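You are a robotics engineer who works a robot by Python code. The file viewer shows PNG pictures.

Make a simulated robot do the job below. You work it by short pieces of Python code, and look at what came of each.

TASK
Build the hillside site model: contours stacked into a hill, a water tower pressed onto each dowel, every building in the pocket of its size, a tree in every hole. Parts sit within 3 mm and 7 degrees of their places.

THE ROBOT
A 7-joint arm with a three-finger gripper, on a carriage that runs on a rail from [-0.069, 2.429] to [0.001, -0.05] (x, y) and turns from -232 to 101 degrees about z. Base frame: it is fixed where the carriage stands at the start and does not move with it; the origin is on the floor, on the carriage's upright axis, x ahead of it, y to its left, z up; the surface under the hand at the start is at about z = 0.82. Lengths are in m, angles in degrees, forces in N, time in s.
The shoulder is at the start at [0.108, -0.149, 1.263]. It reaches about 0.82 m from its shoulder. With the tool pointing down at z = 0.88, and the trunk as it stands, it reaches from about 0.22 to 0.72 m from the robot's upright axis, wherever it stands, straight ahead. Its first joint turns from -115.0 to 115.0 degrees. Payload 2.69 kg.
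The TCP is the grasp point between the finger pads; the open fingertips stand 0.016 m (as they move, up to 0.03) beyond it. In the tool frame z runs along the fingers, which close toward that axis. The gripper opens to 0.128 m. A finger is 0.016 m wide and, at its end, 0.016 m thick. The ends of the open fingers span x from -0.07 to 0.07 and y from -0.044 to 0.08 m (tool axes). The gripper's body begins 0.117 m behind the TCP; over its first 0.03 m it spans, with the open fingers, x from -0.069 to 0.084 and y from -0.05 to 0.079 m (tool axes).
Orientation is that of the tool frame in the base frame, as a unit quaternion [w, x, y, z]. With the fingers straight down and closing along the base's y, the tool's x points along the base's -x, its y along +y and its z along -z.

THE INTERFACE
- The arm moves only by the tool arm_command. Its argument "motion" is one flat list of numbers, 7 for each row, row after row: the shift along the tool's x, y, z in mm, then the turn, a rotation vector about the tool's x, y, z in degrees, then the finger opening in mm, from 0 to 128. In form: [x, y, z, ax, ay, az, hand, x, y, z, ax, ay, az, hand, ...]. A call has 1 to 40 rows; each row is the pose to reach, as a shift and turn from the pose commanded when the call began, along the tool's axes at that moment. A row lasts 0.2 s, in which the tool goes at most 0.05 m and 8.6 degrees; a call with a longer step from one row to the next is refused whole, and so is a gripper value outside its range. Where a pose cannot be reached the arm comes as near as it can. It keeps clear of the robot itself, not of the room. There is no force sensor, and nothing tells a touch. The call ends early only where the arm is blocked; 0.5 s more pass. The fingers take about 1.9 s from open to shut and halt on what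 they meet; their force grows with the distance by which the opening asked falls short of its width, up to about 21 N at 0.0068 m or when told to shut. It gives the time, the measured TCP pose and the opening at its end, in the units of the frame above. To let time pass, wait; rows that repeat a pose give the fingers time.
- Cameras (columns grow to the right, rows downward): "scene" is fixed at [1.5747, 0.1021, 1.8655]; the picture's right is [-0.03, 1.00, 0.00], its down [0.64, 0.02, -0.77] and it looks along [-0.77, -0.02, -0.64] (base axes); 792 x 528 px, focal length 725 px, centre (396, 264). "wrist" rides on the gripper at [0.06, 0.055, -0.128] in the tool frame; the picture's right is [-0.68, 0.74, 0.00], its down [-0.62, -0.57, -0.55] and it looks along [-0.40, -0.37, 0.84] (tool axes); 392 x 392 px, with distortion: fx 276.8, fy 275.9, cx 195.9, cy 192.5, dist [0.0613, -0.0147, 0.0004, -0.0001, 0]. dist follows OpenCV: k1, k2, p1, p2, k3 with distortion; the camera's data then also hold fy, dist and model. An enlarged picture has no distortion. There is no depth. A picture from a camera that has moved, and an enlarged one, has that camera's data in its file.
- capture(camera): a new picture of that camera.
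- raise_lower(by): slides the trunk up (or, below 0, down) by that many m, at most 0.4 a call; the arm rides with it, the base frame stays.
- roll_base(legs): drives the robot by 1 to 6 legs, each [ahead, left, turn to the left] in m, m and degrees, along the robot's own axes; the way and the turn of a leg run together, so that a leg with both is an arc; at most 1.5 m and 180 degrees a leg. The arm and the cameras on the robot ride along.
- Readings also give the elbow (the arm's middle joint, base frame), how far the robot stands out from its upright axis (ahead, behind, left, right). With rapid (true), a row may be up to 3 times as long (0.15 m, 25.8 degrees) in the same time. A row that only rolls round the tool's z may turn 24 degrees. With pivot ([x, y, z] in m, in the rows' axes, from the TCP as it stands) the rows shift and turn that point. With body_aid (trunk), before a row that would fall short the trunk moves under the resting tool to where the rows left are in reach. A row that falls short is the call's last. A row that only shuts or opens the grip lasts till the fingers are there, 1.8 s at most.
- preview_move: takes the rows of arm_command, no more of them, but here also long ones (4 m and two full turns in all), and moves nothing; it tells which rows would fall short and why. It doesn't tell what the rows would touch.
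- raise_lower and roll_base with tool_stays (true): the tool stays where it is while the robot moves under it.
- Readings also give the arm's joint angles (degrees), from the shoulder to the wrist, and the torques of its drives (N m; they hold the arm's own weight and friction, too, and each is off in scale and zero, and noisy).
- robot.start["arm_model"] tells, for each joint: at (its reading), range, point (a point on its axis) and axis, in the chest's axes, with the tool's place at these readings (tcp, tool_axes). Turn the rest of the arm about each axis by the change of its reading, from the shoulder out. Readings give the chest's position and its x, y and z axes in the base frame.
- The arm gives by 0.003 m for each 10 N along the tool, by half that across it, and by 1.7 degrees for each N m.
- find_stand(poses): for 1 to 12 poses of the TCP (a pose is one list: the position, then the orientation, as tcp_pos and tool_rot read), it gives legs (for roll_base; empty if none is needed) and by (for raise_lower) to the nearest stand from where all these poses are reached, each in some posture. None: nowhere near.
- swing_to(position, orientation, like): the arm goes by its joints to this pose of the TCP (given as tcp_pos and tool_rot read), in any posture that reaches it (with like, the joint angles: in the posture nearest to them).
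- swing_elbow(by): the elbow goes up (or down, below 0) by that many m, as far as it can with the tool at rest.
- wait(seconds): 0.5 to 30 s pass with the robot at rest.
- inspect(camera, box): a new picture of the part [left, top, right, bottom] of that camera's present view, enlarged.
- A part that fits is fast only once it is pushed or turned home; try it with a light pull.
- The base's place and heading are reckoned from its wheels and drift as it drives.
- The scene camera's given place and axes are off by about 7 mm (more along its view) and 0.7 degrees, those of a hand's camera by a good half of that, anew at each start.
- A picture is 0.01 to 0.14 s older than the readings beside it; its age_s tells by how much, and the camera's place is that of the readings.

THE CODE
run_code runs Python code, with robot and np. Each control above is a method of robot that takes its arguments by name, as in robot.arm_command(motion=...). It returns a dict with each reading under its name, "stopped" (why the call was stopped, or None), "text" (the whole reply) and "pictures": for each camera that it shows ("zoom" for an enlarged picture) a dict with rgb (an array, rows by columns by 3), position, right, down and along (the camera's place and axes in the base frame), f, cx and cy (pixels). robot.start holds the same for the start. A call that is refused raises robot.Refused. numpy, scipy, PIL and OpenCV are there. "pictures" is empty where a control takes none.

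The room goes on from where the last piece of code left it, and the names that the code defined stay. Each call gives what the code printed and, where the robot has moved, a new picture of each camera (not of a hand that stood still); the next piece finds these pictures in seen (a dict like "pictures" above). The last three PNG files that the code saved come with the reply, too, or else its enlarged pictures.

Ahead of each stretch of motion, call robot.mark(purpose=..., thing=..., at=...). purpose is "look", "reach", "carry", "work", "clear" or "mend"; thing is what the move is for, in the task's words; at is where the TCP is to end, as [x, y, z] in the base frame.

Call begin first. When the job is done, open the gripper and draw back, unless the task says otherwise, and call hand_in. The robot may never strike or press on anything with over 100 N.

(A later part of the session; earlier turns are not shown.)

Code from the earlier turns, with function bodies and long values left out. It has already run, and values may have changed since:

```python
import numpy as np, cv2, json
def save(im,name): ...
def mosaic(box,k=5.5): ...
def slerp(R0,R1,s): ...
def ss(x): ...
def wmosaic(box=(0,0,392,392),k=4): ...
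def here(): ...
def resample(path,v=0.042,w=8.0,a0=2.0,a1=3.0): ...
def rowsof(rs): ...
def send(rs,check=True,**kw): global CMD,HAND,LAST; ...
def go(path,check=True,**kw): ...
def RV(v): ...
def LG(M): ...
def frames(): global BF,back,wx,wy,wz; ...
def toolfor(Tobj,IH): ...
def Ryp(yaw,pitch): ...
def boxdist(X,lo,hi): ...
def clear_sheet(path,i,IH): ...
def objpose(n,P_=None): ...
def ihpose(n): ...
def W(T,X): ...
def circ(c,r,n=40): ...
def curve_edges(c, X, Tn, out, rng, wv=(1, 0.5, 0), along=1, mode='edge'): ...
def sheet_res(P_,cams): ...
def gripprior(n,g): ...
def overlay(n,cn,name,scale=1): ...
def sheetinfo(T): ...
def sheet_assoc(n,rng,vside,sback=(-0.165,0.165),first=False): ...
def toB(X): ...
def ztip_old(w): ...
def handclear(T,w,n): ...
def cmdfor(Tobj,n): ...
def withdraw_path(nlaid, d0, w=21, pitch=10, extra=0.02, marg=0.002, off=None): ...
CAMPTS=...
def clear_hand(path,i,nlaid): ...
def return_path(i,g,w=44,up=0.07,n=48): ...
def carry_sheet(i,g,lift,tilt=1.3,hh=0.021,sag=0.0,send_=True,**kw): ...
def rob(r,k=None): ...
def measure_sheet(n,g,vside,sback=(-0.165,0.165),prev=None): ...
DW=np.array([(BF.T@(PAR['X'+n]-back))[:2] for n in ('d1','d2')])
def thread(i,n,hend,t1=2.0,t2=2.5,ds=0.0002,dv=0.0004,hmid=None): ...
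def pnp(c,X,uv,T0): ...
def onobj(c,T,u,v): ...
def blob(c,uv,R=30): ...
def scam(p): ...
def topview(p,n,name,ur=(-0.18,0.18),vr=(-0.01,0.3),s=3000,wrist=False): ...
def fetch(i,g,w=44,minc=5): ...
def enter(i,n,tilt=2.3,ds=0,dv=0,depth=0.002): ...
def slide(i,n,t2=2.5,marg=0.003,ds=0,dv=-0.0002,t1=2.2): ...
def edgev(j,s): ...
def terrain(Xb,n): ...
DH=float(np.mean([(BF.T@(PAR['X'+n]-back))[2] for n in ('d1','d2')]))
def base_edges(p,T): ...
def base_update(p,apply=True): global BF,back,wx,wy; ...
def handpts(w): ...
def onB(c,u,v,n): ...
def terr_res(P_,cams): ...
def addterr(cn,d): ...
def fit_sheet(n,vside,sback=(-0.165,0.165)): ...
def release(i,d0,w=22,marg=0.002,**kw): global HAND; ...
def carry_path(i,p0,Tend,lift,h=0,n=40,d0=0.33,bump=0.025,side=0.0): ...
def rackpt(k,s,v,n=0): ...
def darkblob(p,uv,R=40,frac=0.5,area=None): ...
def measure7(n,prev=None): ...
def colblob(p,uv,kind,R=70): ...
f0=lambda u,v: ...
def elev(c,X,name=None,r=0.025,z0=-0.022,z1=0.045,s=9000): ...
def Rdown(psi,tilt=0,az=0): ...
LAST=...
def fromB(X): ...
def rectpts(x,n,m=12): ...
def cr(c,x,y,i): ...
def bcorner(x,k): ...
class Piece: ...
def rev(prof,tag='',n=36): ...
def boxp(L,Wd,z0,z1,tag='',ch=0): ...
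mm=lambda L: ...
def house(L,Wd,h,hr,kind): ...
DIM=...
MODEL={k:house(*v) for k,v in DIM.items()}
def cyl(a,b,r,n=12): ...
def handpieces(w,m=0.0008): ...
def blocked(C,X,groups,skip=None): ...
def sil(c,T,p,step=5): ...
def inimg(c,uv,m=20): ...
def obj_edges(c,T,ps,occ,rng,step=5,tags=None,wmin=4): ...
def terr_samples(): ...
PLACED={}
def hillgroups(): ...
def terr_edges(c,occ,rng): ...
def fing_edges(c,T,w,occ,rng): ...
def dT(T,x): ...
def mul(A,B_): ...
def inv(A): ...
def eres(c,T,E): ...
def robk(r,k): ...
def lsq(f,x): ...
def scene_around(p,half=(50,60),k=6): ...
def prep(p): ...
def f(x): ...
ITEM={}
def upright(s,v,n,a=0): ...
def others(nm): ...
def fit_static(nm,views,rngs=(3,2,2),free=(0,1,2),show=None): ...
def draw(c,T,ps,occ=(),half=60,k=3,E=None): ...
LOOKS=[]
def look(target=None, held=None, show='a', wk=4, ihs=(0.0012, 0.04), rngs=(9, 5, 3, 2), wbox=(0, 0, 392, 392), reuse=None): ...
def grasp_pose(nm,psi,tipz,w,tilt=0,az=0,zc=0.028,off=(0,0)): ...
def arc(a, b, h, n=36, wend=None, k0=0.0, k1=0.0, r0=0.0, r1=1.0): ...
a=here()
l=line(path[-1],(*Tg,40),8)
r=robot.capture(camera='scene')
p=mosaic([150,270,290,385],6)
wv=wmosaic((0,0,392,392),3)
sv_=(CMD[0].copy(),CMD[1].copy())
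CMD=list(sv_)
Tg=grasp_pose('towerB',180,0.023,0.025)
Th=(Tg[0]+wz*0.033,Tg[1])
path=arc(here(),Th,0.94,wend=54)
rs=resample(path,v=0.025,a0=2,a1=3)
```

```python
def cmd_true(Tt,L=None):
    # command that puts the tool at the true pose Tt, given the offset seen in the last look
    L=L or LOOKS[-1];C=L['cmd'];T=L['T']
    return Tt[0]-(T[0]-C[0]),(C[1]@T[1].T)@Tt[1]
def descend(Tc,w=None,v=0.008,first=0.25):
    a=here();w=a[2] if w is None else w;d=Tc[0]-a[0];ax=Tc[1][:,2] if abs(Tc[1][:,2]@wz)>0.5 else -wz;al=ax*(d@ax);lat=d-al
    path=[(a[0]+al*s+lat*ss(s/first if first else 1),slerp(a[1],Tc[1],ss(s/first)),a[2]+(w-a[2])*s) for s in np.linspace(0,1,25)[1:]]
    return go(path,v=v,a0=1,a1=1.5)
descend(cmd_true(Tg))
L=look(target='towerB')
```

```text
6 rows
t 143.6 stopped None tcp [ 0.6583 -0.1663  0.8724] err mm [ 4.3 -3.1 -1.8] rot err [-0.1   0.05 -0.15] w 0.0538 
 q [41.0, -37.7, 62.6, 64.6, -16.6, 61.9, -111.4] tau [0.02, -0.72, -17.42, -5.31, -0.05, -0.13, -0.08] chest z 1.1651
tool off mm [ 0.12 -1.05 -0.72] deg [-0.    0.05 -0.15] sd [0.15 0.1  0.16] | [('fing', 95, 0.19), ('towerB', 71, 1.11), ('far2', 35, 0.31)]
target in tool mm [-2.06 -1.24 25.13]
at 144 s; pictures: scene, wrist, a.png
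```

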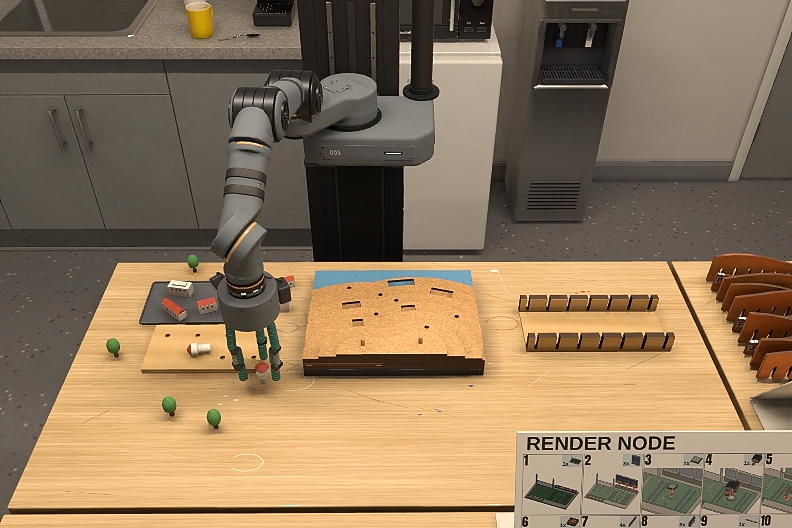

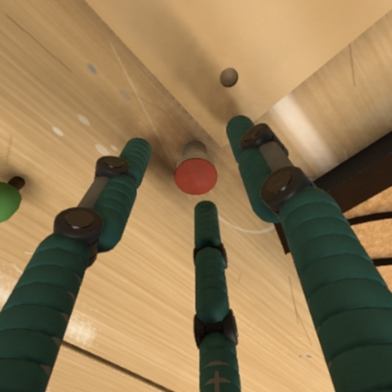

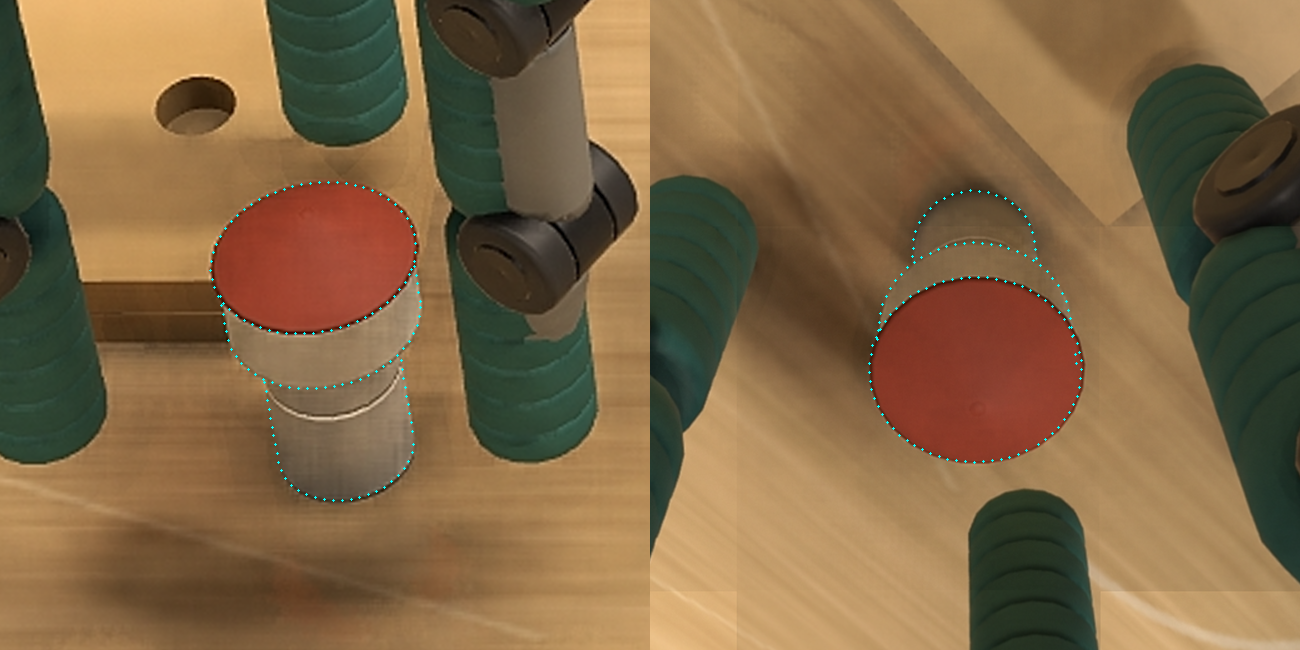

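```python
Tc=cmd_true(Tg)
send([(Tc[0],Tc[1],42),(Tc[0],Tc[1],0)],check=False)
IH0=mul(inv(Tg),ITEM['towerB'][1])
L=look(held=('towerB',IH0))
```

```text
t 144.7 stopped None tcp [ 0.6577 -0.163   0.8739] err mm [ 2.6 -1.9 -0.5] rot err [-0.22 -0.31 -0.25] w 0.0249 
 q [42.7, -40.1, 62.5, 64.0, -16.7, 62.1, -110.8] tau [-0.11, -0.32, -17.1, -5.47, -0.12, 0.03, -0.08] chest z 1.1648
tool off mm [-0.26 -0.8   1.04] deg [-0.04 -0.06 -0.1 ] sd [0.35 0.15 0.34] | [('fing', 69, 1.31), ('far2', 34, 0.42), ('held_s', 90, 0.14), ('held_w', 102, 0.58)]
in hand d mm [-0.05 -0.3   1.12] deg [-0.31 -0.42  0.  ] sd [0.11 0.12 0.21] [0.39 0.35 0.11]
part at [-245.45   -8.42  -18.98] lean s,v [-0.37 -0.2 ] yaw 0.05
at 145 s; pictures: scene, wrist, a.png
```

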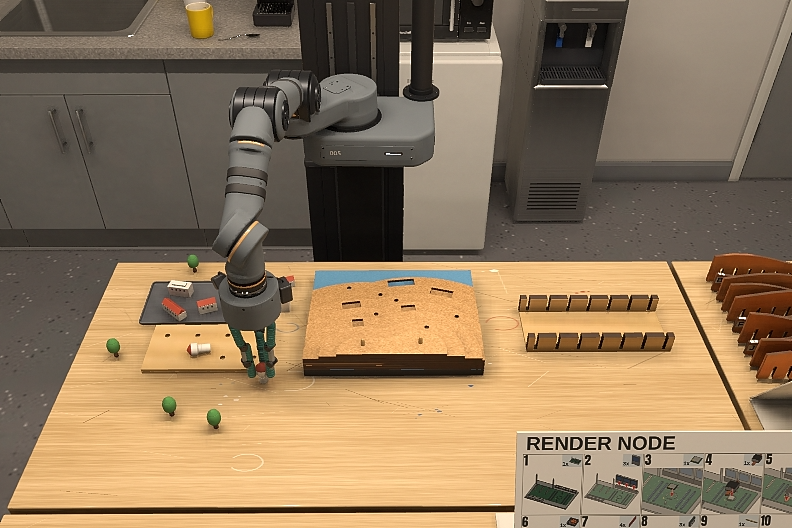

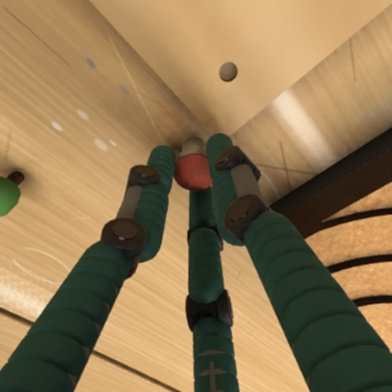

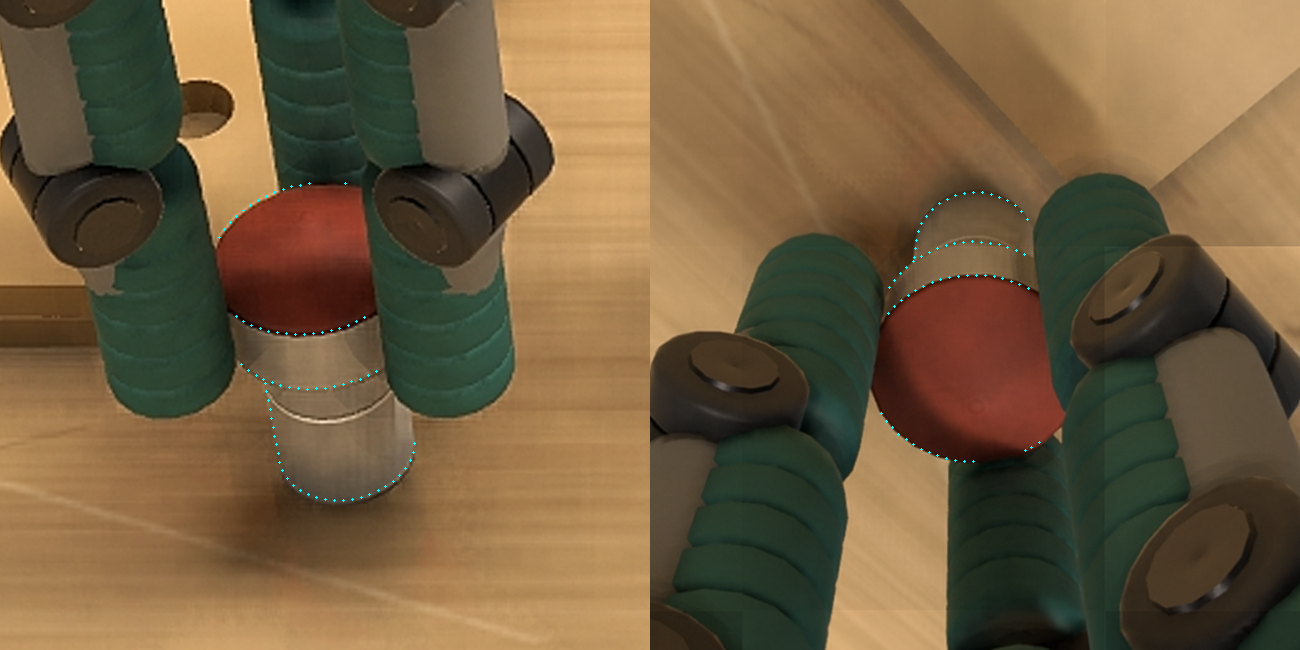

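```python
_fe=fing_edges;HOLDING=[True]
def fing_edges(c,T,w,occ,rng):
    e=_fe(c,T,w,occ,rng)
    if e is not None and HOLDING[0]: e[3]=e[3]*0.2
    return e
def objpts(m,n=400):
    V=np.vstack([p.V for p in MODEL[m]]);return V
def sdist(Xw,T,ps):
    x=(Xw-T[0])@T[1];return min((x@p.eq[:,:3].T+p.eq[:,3]).max(1).min() for p in ps)
DOWEL=[rev(mm([(4,0),(4,50.85),(2.2,56.35)]),'dowel')]
def obstacles(skip=()):
    o={k:(T,MODEL[m]) for k,(m,T) in list(ITEM.items())+list(PLACED.items()) if k not in skip}
    for j in (0,1):
        if 'd%d'%(j+1) not in skip:o['d%d'%(j+1)]=((fromB([*DW[j],0])[0],BF),DOWEL)
    return o
def floor_h(Xb):
    h=terrain(Xb,7);h=np.where(h<-0.01,-0.0198,h)
    h=np.where((Xb[:,0]>-0.487)&(Xb[:,0]<-0.237)&(Xb[:,1]>0.007)&(Xb[:,1]<0.132),-0.0078,h)
    tray=(Xb[:,0]>-0.525)&(Xb[:,0]<-0.255)&(Xb[:,1]>0.132)&(Xb[:,1]<0.285);h=np.where(tray,-0.0155,h)
    return h
def clearance(rs,held=None,skip=()):
    ob=obstacles(tuple(skip)+((held[0],) if held else ()));out=[]
    for p,Rm,h in rs:
        w=(LAST['gripper_width'] if held and h<5 else h/1000);X=W((p,Rm),np.vstack([handpts(w),CAMPTS]))
        d=[(sdist(X,T,ps),k) for k,(T,ps) in ob.items() if np.linalg.norm(T[0]-p)<0.3] or [(1,'')];Xb=toB(X);row=[min(d),(Xb[:,2]-floor_h(Xb)).min()]
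        if held:
            X=W(mul((p,Rm),held[1]),objpts(ITEM[held[0]][0]));d=[(sdist(X,T,ps),k) for k,(T,ps) in ob.items()];Xb=toB(X);row+=[min(d),(Xb[:,2]-floor_h(Xb)).min()]
        out.append(row)
    print('hand-obj',[(round(r[0][0]*1000),r[0][1]) if r[0][0]<0.02 else round(r[0][0]*1000) for r in out]);print('hand-floor',[round(r[1]*1000) for r in out])
    if held: print('part-obj',[(round(r[2][0]*1000),r[2][1]) if r[2][0]<0.02 else round(r[2][0]*1000) for r in out]);print('part-floor',[round(r[3]*1000) for r in out])
    return out
def round_pose(IH,pos,Rref):
    # tool pose, nearest to Rref, that sets the held round part upright at pos
    ax=Rref@IH[1][:,2];k=np.cross(ax,wz);Rm=RV(k/np.linalg.norm(k)*np.arcsin(np.linalg.norm(k)))@Rref if np.linalg.norm(k)>1e-9 else Rref
    return pos-Rm@IH[0],Rm
IHB_=L['IH']
Th=round_pose(IHB_,fromB([*DW[1],DH+0.007])[0],Rdown(180))
path=arc(here(),Th,Th[0][2]+0.035);rs=resample(path,v=0.036,a0=2.5,a1=4);cl=clearance(rs,('towerB',IHB_))
```

```text
hand-obj [91, 93, 104, 121, 114, 84, 61, 62, 62, 61, 56, 48, 35, 31]
hand-floor [19, 41, 74, 113, 65, 72, 75, 77, 77, 75, 71, 62, 50, 45]
part-obj [106, 107, 116, 135, 119, 88, 55, 38, 38, 51, 32, 24, (12, 'd2'), (8, 'd2')]
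part-floor [7, 28, 62, 89, 66, 48, 51, 53, 53, 51, 47, 38, 26, 21]
at 145 s; pictures: none, as the robot has not moved
```

```python
robot.mark(purpose='carry',thing='water tower',at=Th[0].tolist())
send(rs);L=look(held=('towerB',IHB_),ihs=(0.0004,0.01));print(DW*1000)
save(L['wv']['rgb'],'b')
```

```text
t 147.9 stopped None tcp [0.6121 0.1303 0.957 ] err mm [ 3.  -2.3 -1.5] rot err [ 0.19 -0.03 -0.1 ] w 0.0249 
 q [22.5, -51.8, 49.8, 69.1, -20.3, 71.7, -81.7] tau [0.63, -0.97, -16.29, -5.31, -0.01, -0.12, -0.09] chest z 1.16
tool off mm [ 0.14 -0.57  0.44] deg [-0.   -0.05 -0.08] sd [0.32 0.2  0.4 ] | [('fing', 74, 0.34), ('terr', 31, 0.14), ('held_s', 102, 0.39), ('held_w', 104, 0.59)]
in hand d mm [ 0.06  0.15 -0.1 ] deg [ 0.05  0.24 -0.  ] sd [0.12 0.13 0.28] [0.28 0.25 0.11]
part at [49.29 29.01 63.9 ] lean s,v [0.24 0.11] yaw -0.08
[[-57.9794  24.0785]
 [ 50.0333  29.0588]]
at 148 s; pictures: scene, wrist, a.png, b.png
```

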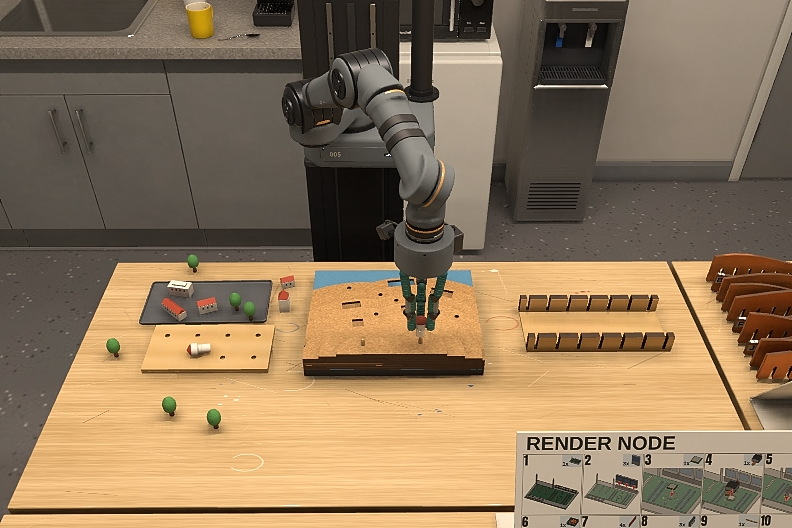

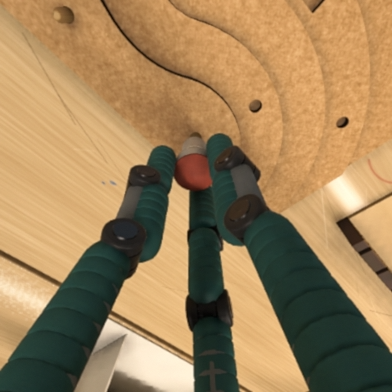

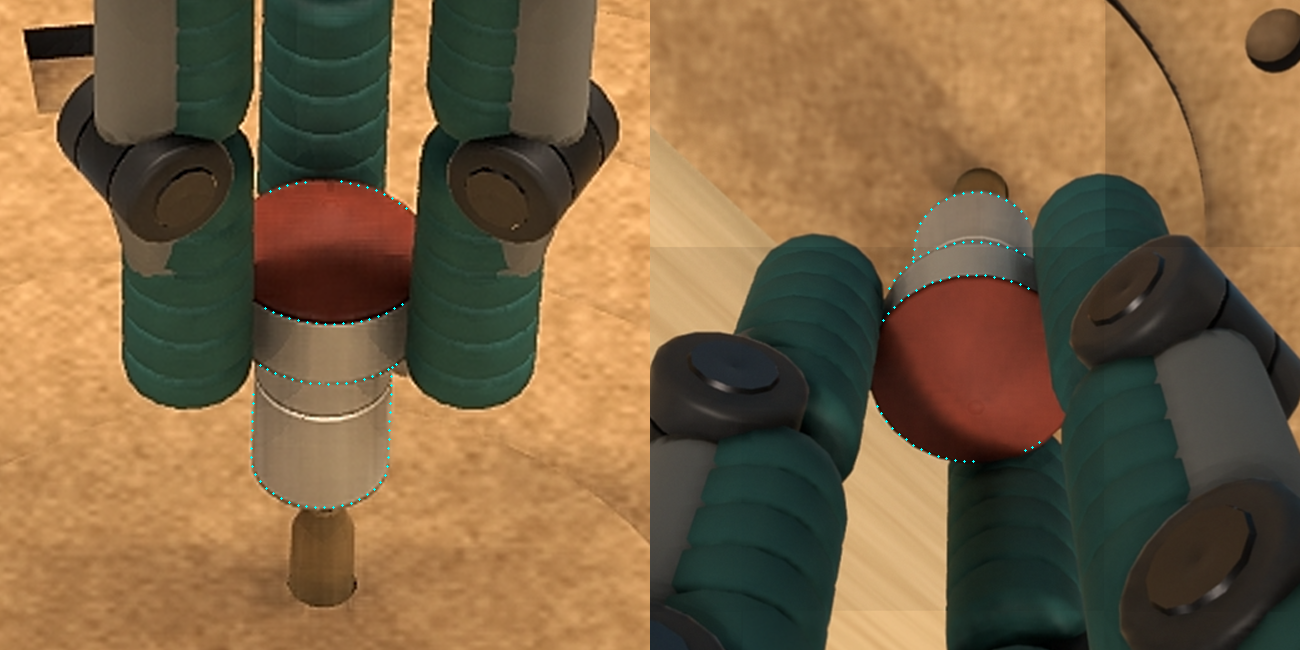

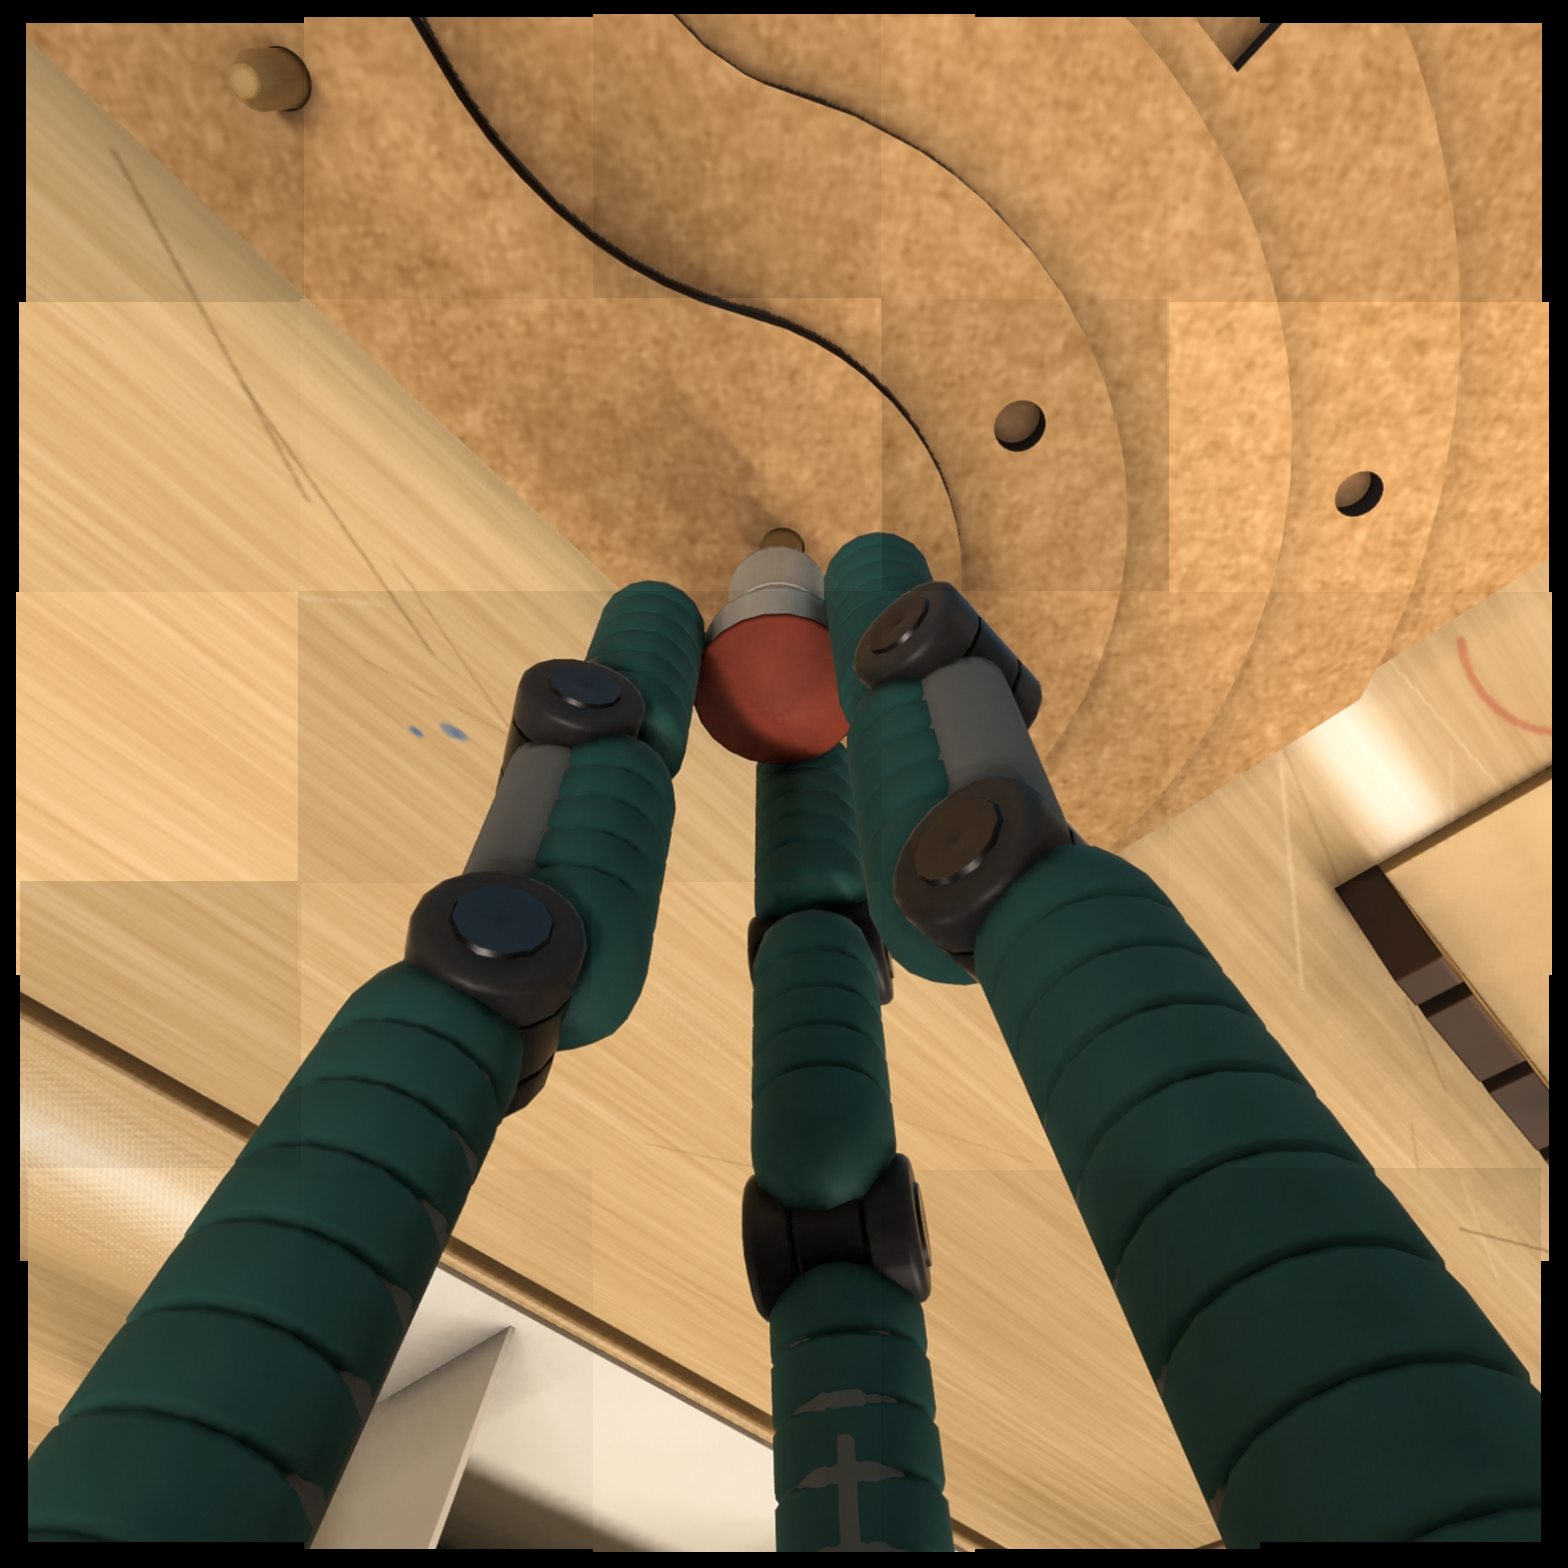

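```python
IHB_=L['IH']
Tt=round_pose(IHB_,fromB([*DW[1],DH-0.003])[0],L['T'][1])
robot.mark(purpose='carry',thing='water tower',at=Tt[0].tolist())
descend(cmd_true(Tt),v=0.004,first=0.5);L=look(held=('towerB',IHB_),ihs=(0.0004,0.01))
```

```text
4 rows
t 149.0 stopped None tcp [0.6125 0.1297 0.9475] err mm [ 3.4 -3.4 -0.4] rot err [-0.05 -0.15 -0.1 ] w 0.0249 
 q [22.7, -52.2, 50.9, 69.4, -19.7, 69.9, -80.9] tau [0.25, -0.46, -15.95, -5.82, -0.08, -0.06, -0.07] chest z 1.16
tool off mm [ 0.19 -0.17  0.32] deg [-0.08 -0.11 -0.06] sd [0.29 0.19 0.39] | [('fing', 74, 0.35), ('terr', 30, 0.19), ('held_s', 100, 0.34), ('held_w', 104, 0.62)]
in hand d mm [ 0.04  0.05 -0.16] deg [ 0.02  0.03 -0.  ] sd [0.12 0.14 0.28] [0.29 0.24 0.11]
part at [50.31 29.   53.39] lean s,v [0.11 0.07] yaw -0.06
at 149 s; pictures: scene, wrist, a.png
```

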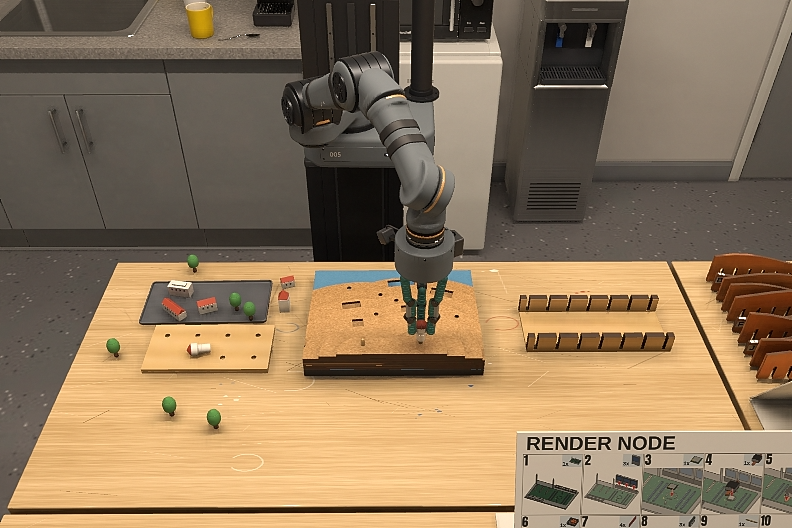

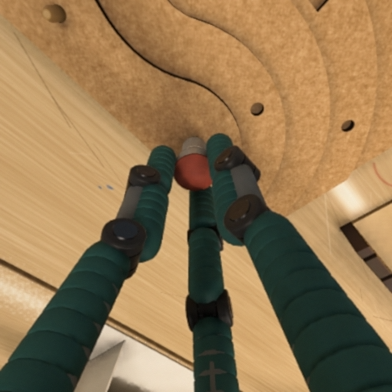

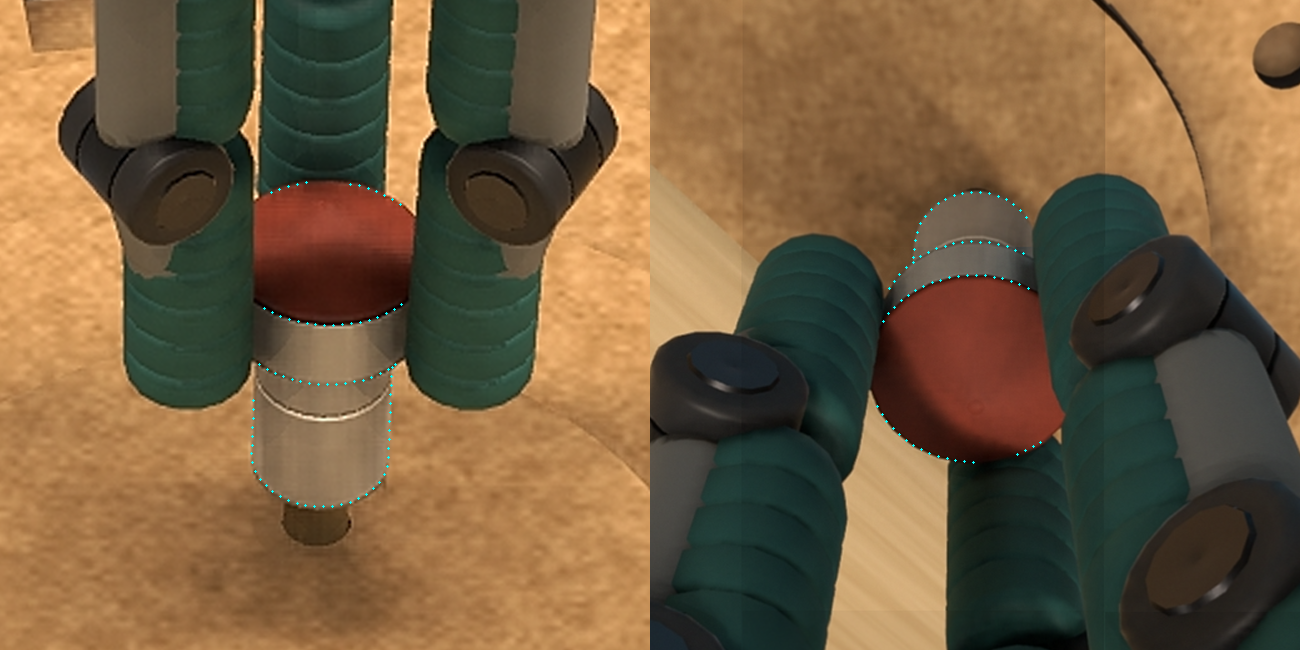

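```python
Tt=round_pose(IHB_,fromB([*DW[1],0.042-0.004])[0],L['T'][1]);Tc=cmd_true(Tt)
robot.mark(purpose='work',thing='water tower',at=(Tt[0]+wz*0.004).tolist())
descend(Tc,v=0.004,first=0.5)
def look_press(nm,IH,dz):
    global CMD
    C=list(CMD);CMD=[CMD[0]+wz*dz,CMD[1]];LOOKS.clear();L=look(held=(nm,IH),ihs=(0.001,0.01));CMD=C;LOOKS.clear();return L
Lp=look_press('towerB',IHB_,0.004)
```

```text
6 rows
t 150.4 stopped None tcp [0.6123 0.1307 0.936 ] err mm [ 3.2 -2.1  3.3] rot err [-0.04 -0.28 -0.1 ] w 0.0249 
 q [23.0, -52.4, 52.3, 69.5, -19.0, 68.0, -80.4] tau [0.47, -1.2, -11.48, -3.26, -0.04, -0.41, 0.0] chest z 1.1604
tool off mm [ 0.84 -0.25  0.53] deg [-0.05 -0.09 -0.1 ] sd [0.28 0.21 0.48] | [('fing', 74, 0.38), ('terr', 30, 0.14), ('held_s', 100, 0.26), ('held_w', 105, 0.66)]
in hand d mm [ 0.12  0.24 -0.49] deg [-0.15 -0.05 -0.  ] sd [0.15 0.17 0.38] [0.29 0.27 0.11]
part at [49.87 28.74 42.7 ] lean s,v [-0.08 -0.16] yaw -0.1
at 150 s; pictures: scene, wrist, a.png
```

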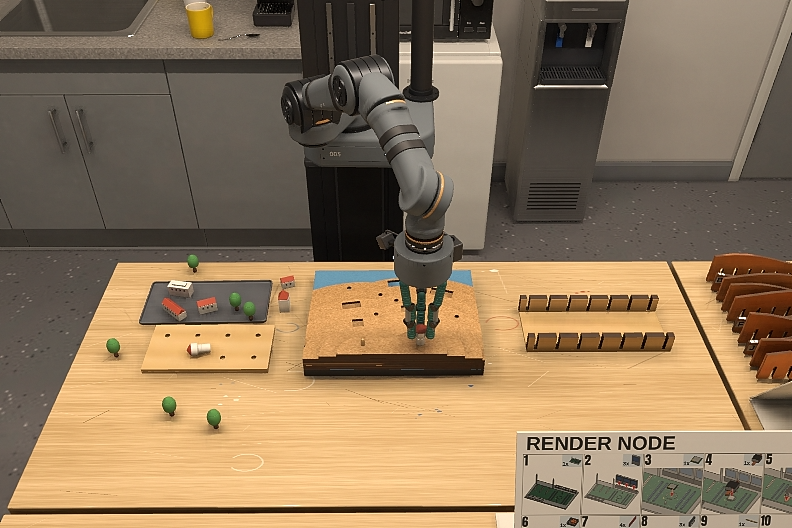

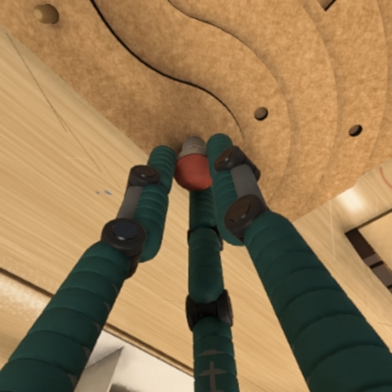

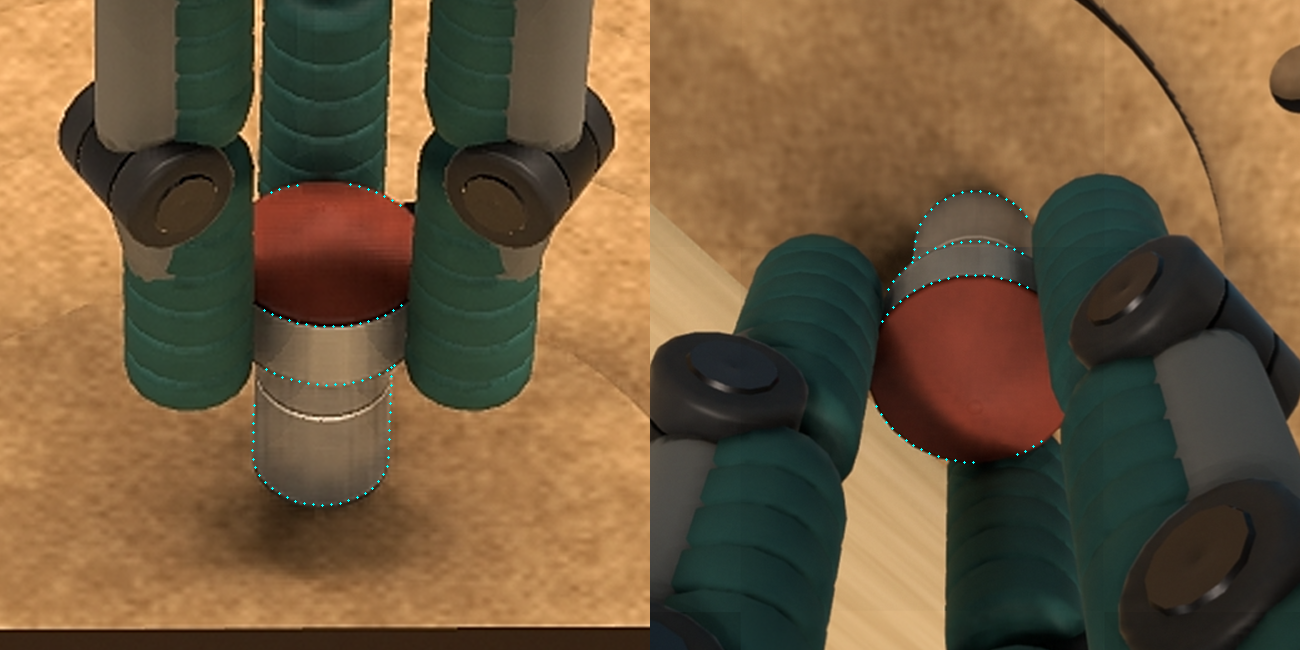

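```python
import inspect as _insp
p=robot.capture(camera='scene')['pictures']['scene']
from PIL import Image
Image.fromarray(p['rgb']).resize((1584,1056),Image.LANCZOS).save('b.png')
```

```text
at 150 s; pictures: b.png
```

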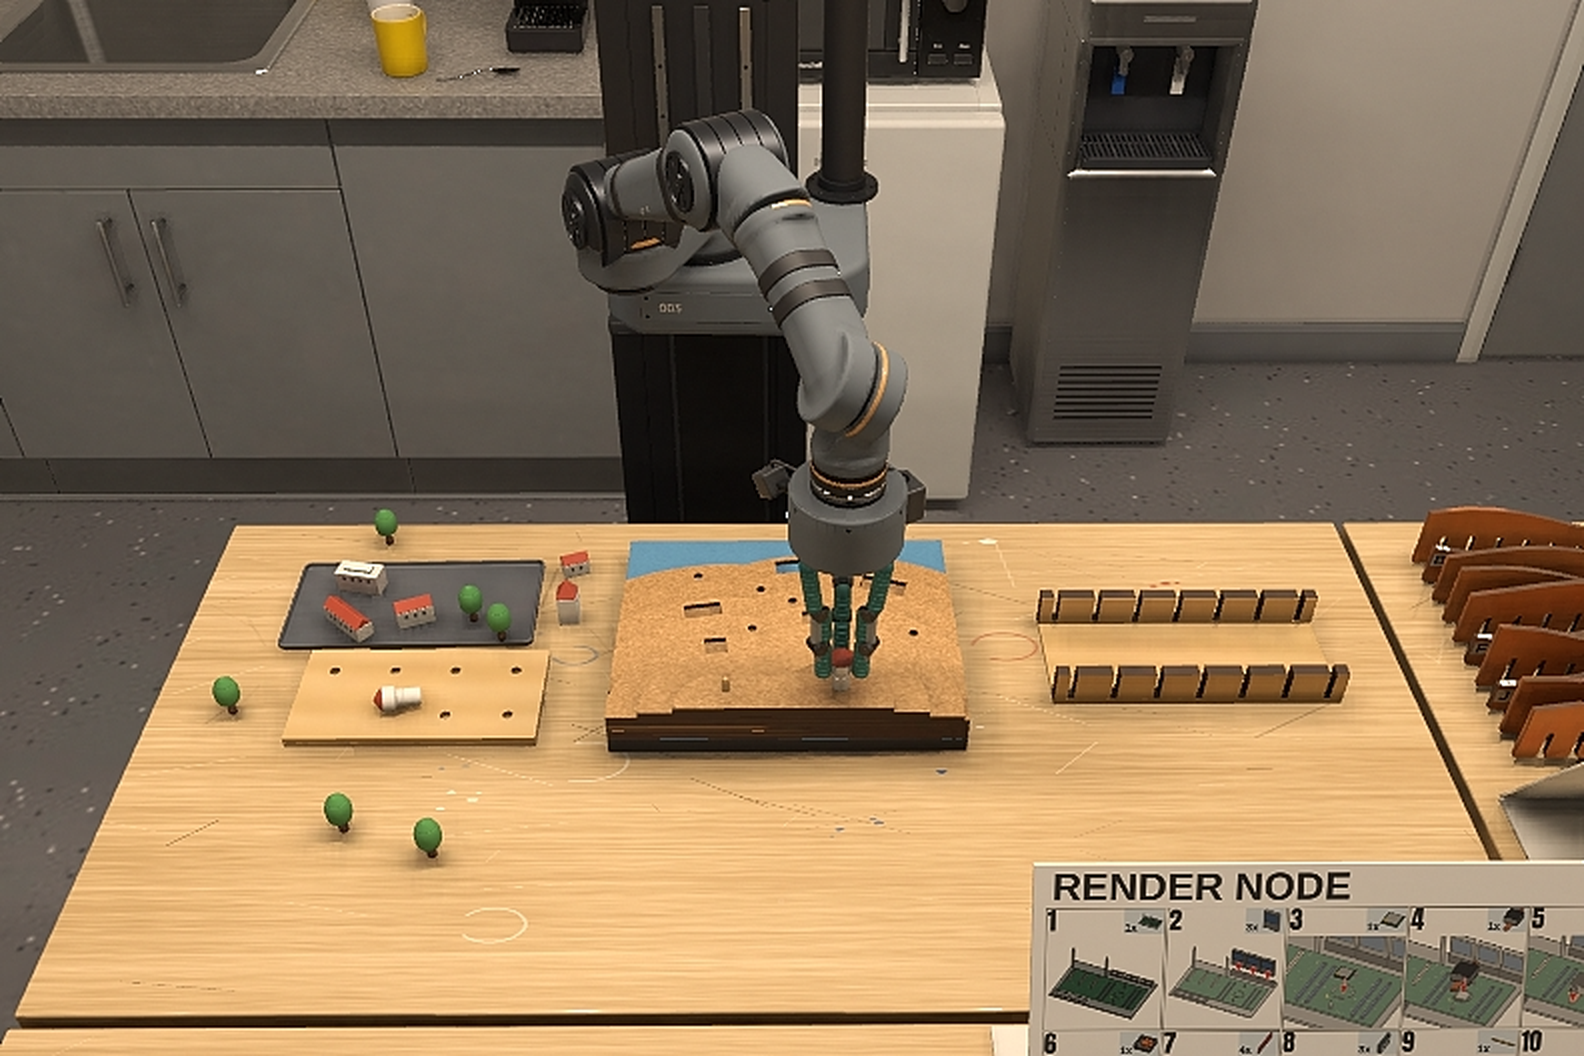

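```python
m1=prep(mosaic([395,305,445,355],6));m2=prep(mosaic([165,320,235,375],6))
save(cv2.resize(m1['rgb'],None,fx=3,fy=3,interpolation=cv2.INTER_CUBIC),'a')
save(cv2.resize(m2['rgb'],None,fx=3,fy=3,interpolation=cv2.INTER_CUBIC),'b')
wv=wmosaic((0,0,392,392),3);save(wv['rgb'],'c')
print(DIM); print([ (p.tag,np.round(p.V.min(0)*1000,1),np.round(p.V.max(0)*1000,1)) for p in MODEL['tower']])
```

```text
{'flat': (46, 21, 26, 29, 'f'), 'long': (56, 19, 18, 27, 'g'), 'mid': (37, 18, 22, 31, 'g'), 'small': (28, 16, 18, 27, 'g'), 'church': (21, 21, 36, 54.4, 'p')}
[('stem', array([-8.5, -8.5,  0. ]), array([ 8.5,  8.5, 23. ])), ('tank', array([-12., -12.,  23.]), array([12. , 12. , 35.7])), ('roof', array([-12.6, -12.6,  35.7]), array([12.6, 12.6, 44.2]))]
at 150 s; pictures: a.png, b.png, c.png
```

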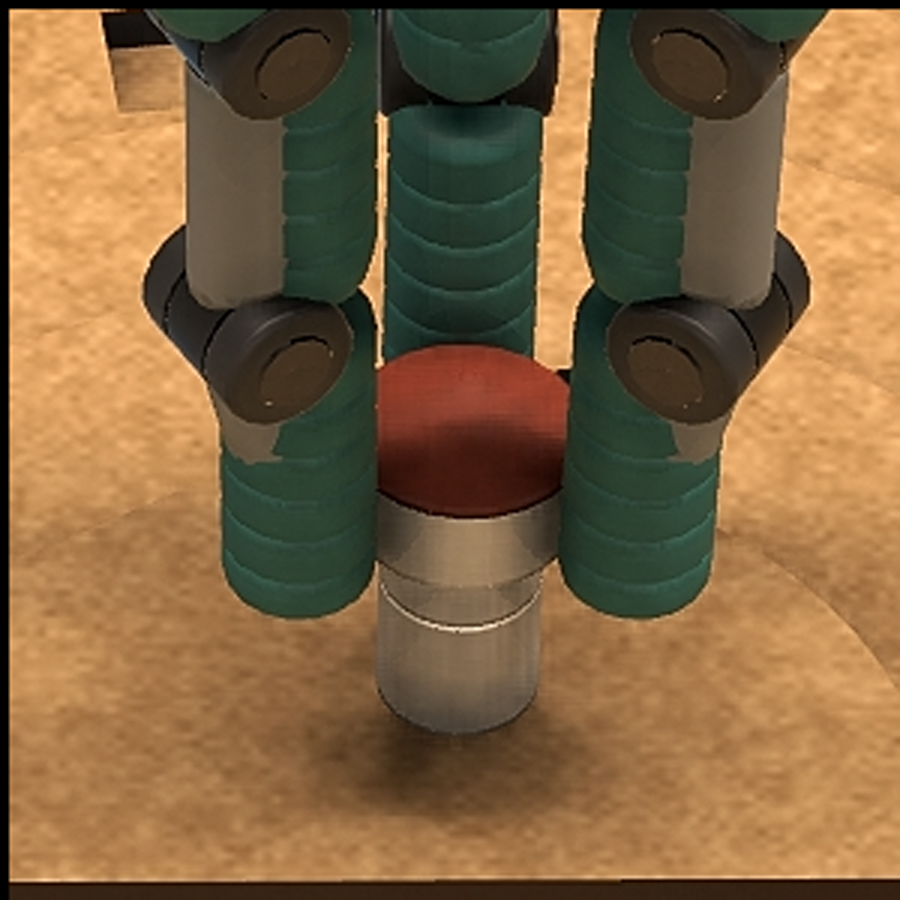

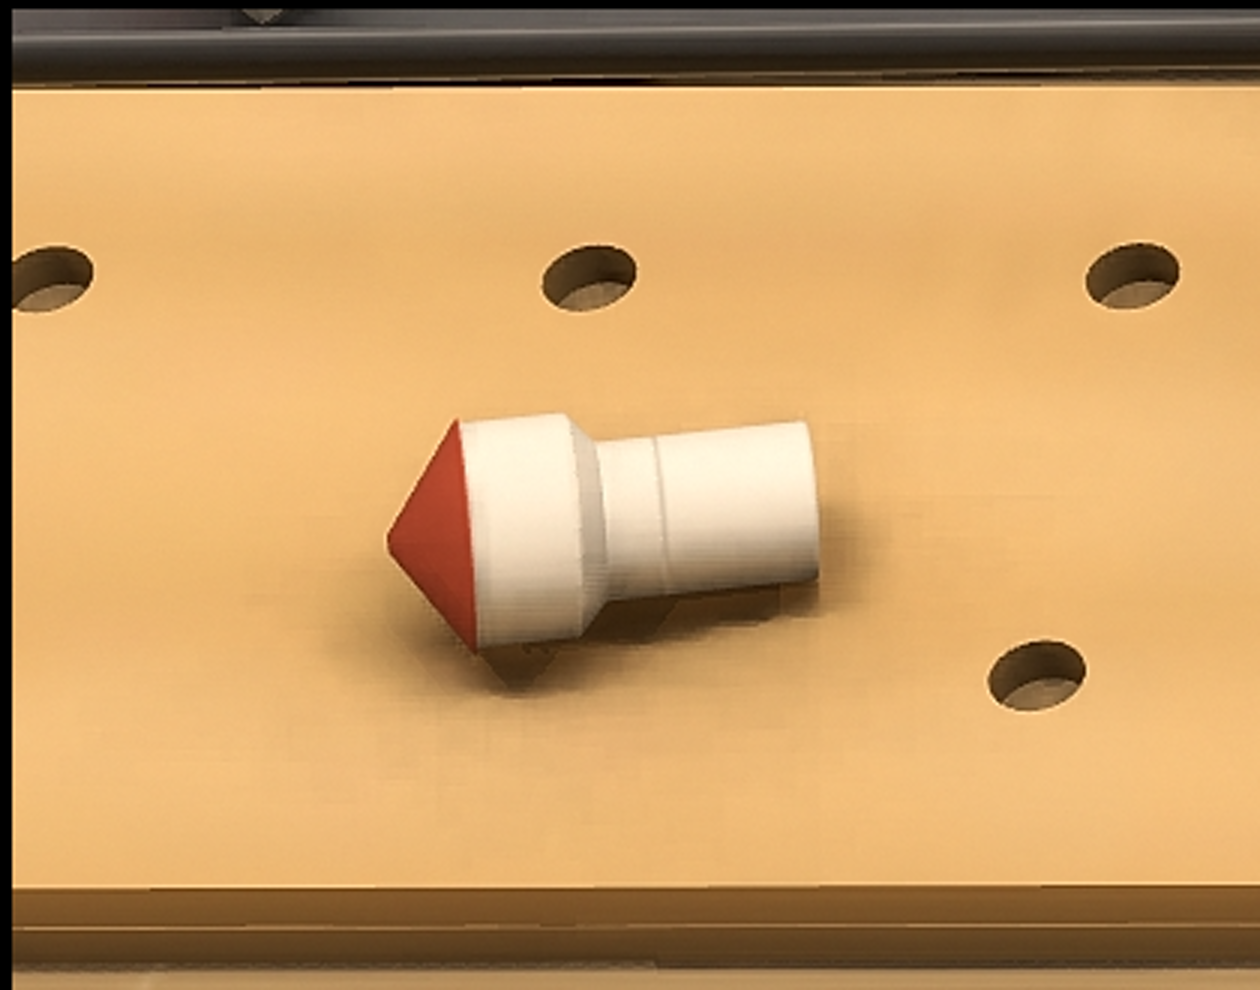

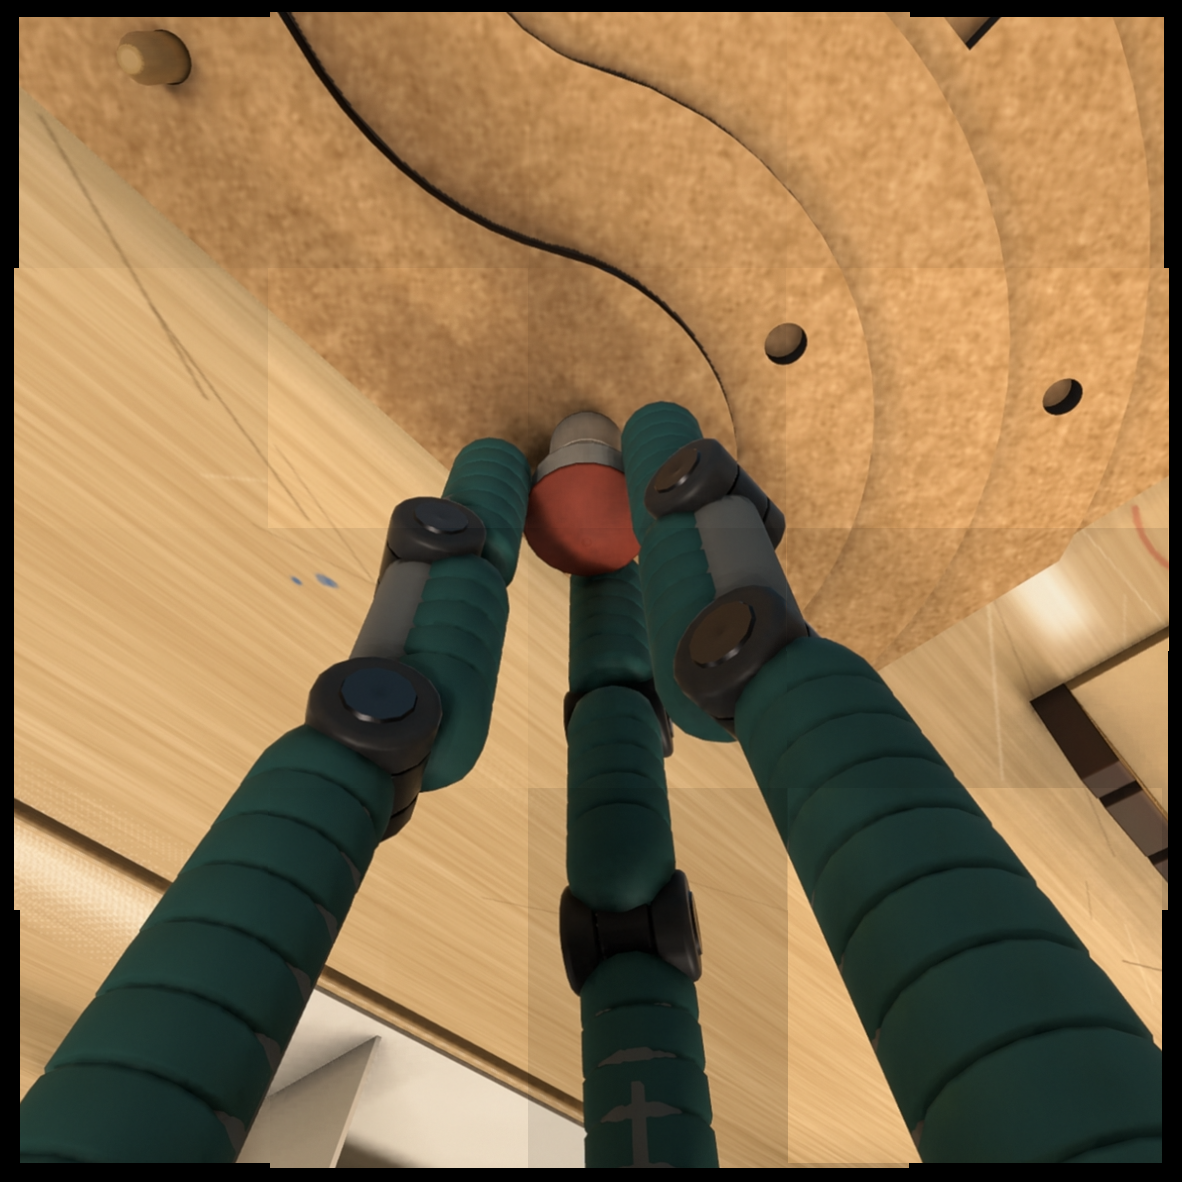

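```python
robot.mark(purpose='work',thing='water tower',at=[float(v) for v in CMD[0]-wz*0.003])
send([(CMD[0]-wz*0.0015,CMD[1],0),(CMD[0]-wz*0.003,CMD[1],0)])
L=look_press('towerB',IHB_,0.007)
```

```text
t 151.0 stopped None tcp [0.6123 0.1307 0.936 ] err mm [ 3.2 -2.1  6.3] rot err [-0.2  -0.61 -0.1 ] w 0.0249 
 q [23.1, -52.5, 52.3, 69.5, -19.0, 67.7, -80.2] tau [0.13, -1.19, -8.4, -2.21, 0.0, -0.46, 0.01] chest z 1.1587
tool off mm [ 1.01 -0.17  0.3 ] deg [-0.06 -0.14 -0.08] sd [0.28 0.21 0.5 ] | [('fing', 65, 0.34), ('terr', 30, 0.21), ('held_s', 99, 0.23), ('held_w', 107, 0.53)]
in hand d mm [ 0.19  0.39 -0.75] deg [-0.24 -0.04 -0.  ] sd [0.15 0.17 0.39] [0.28 0.26 0.11]
part at [49.85 28.71 42.72] lean s,v [-0.06 -0.21] yaw -0.08
at 151 s; pictures: scene, wrist, a.png
```

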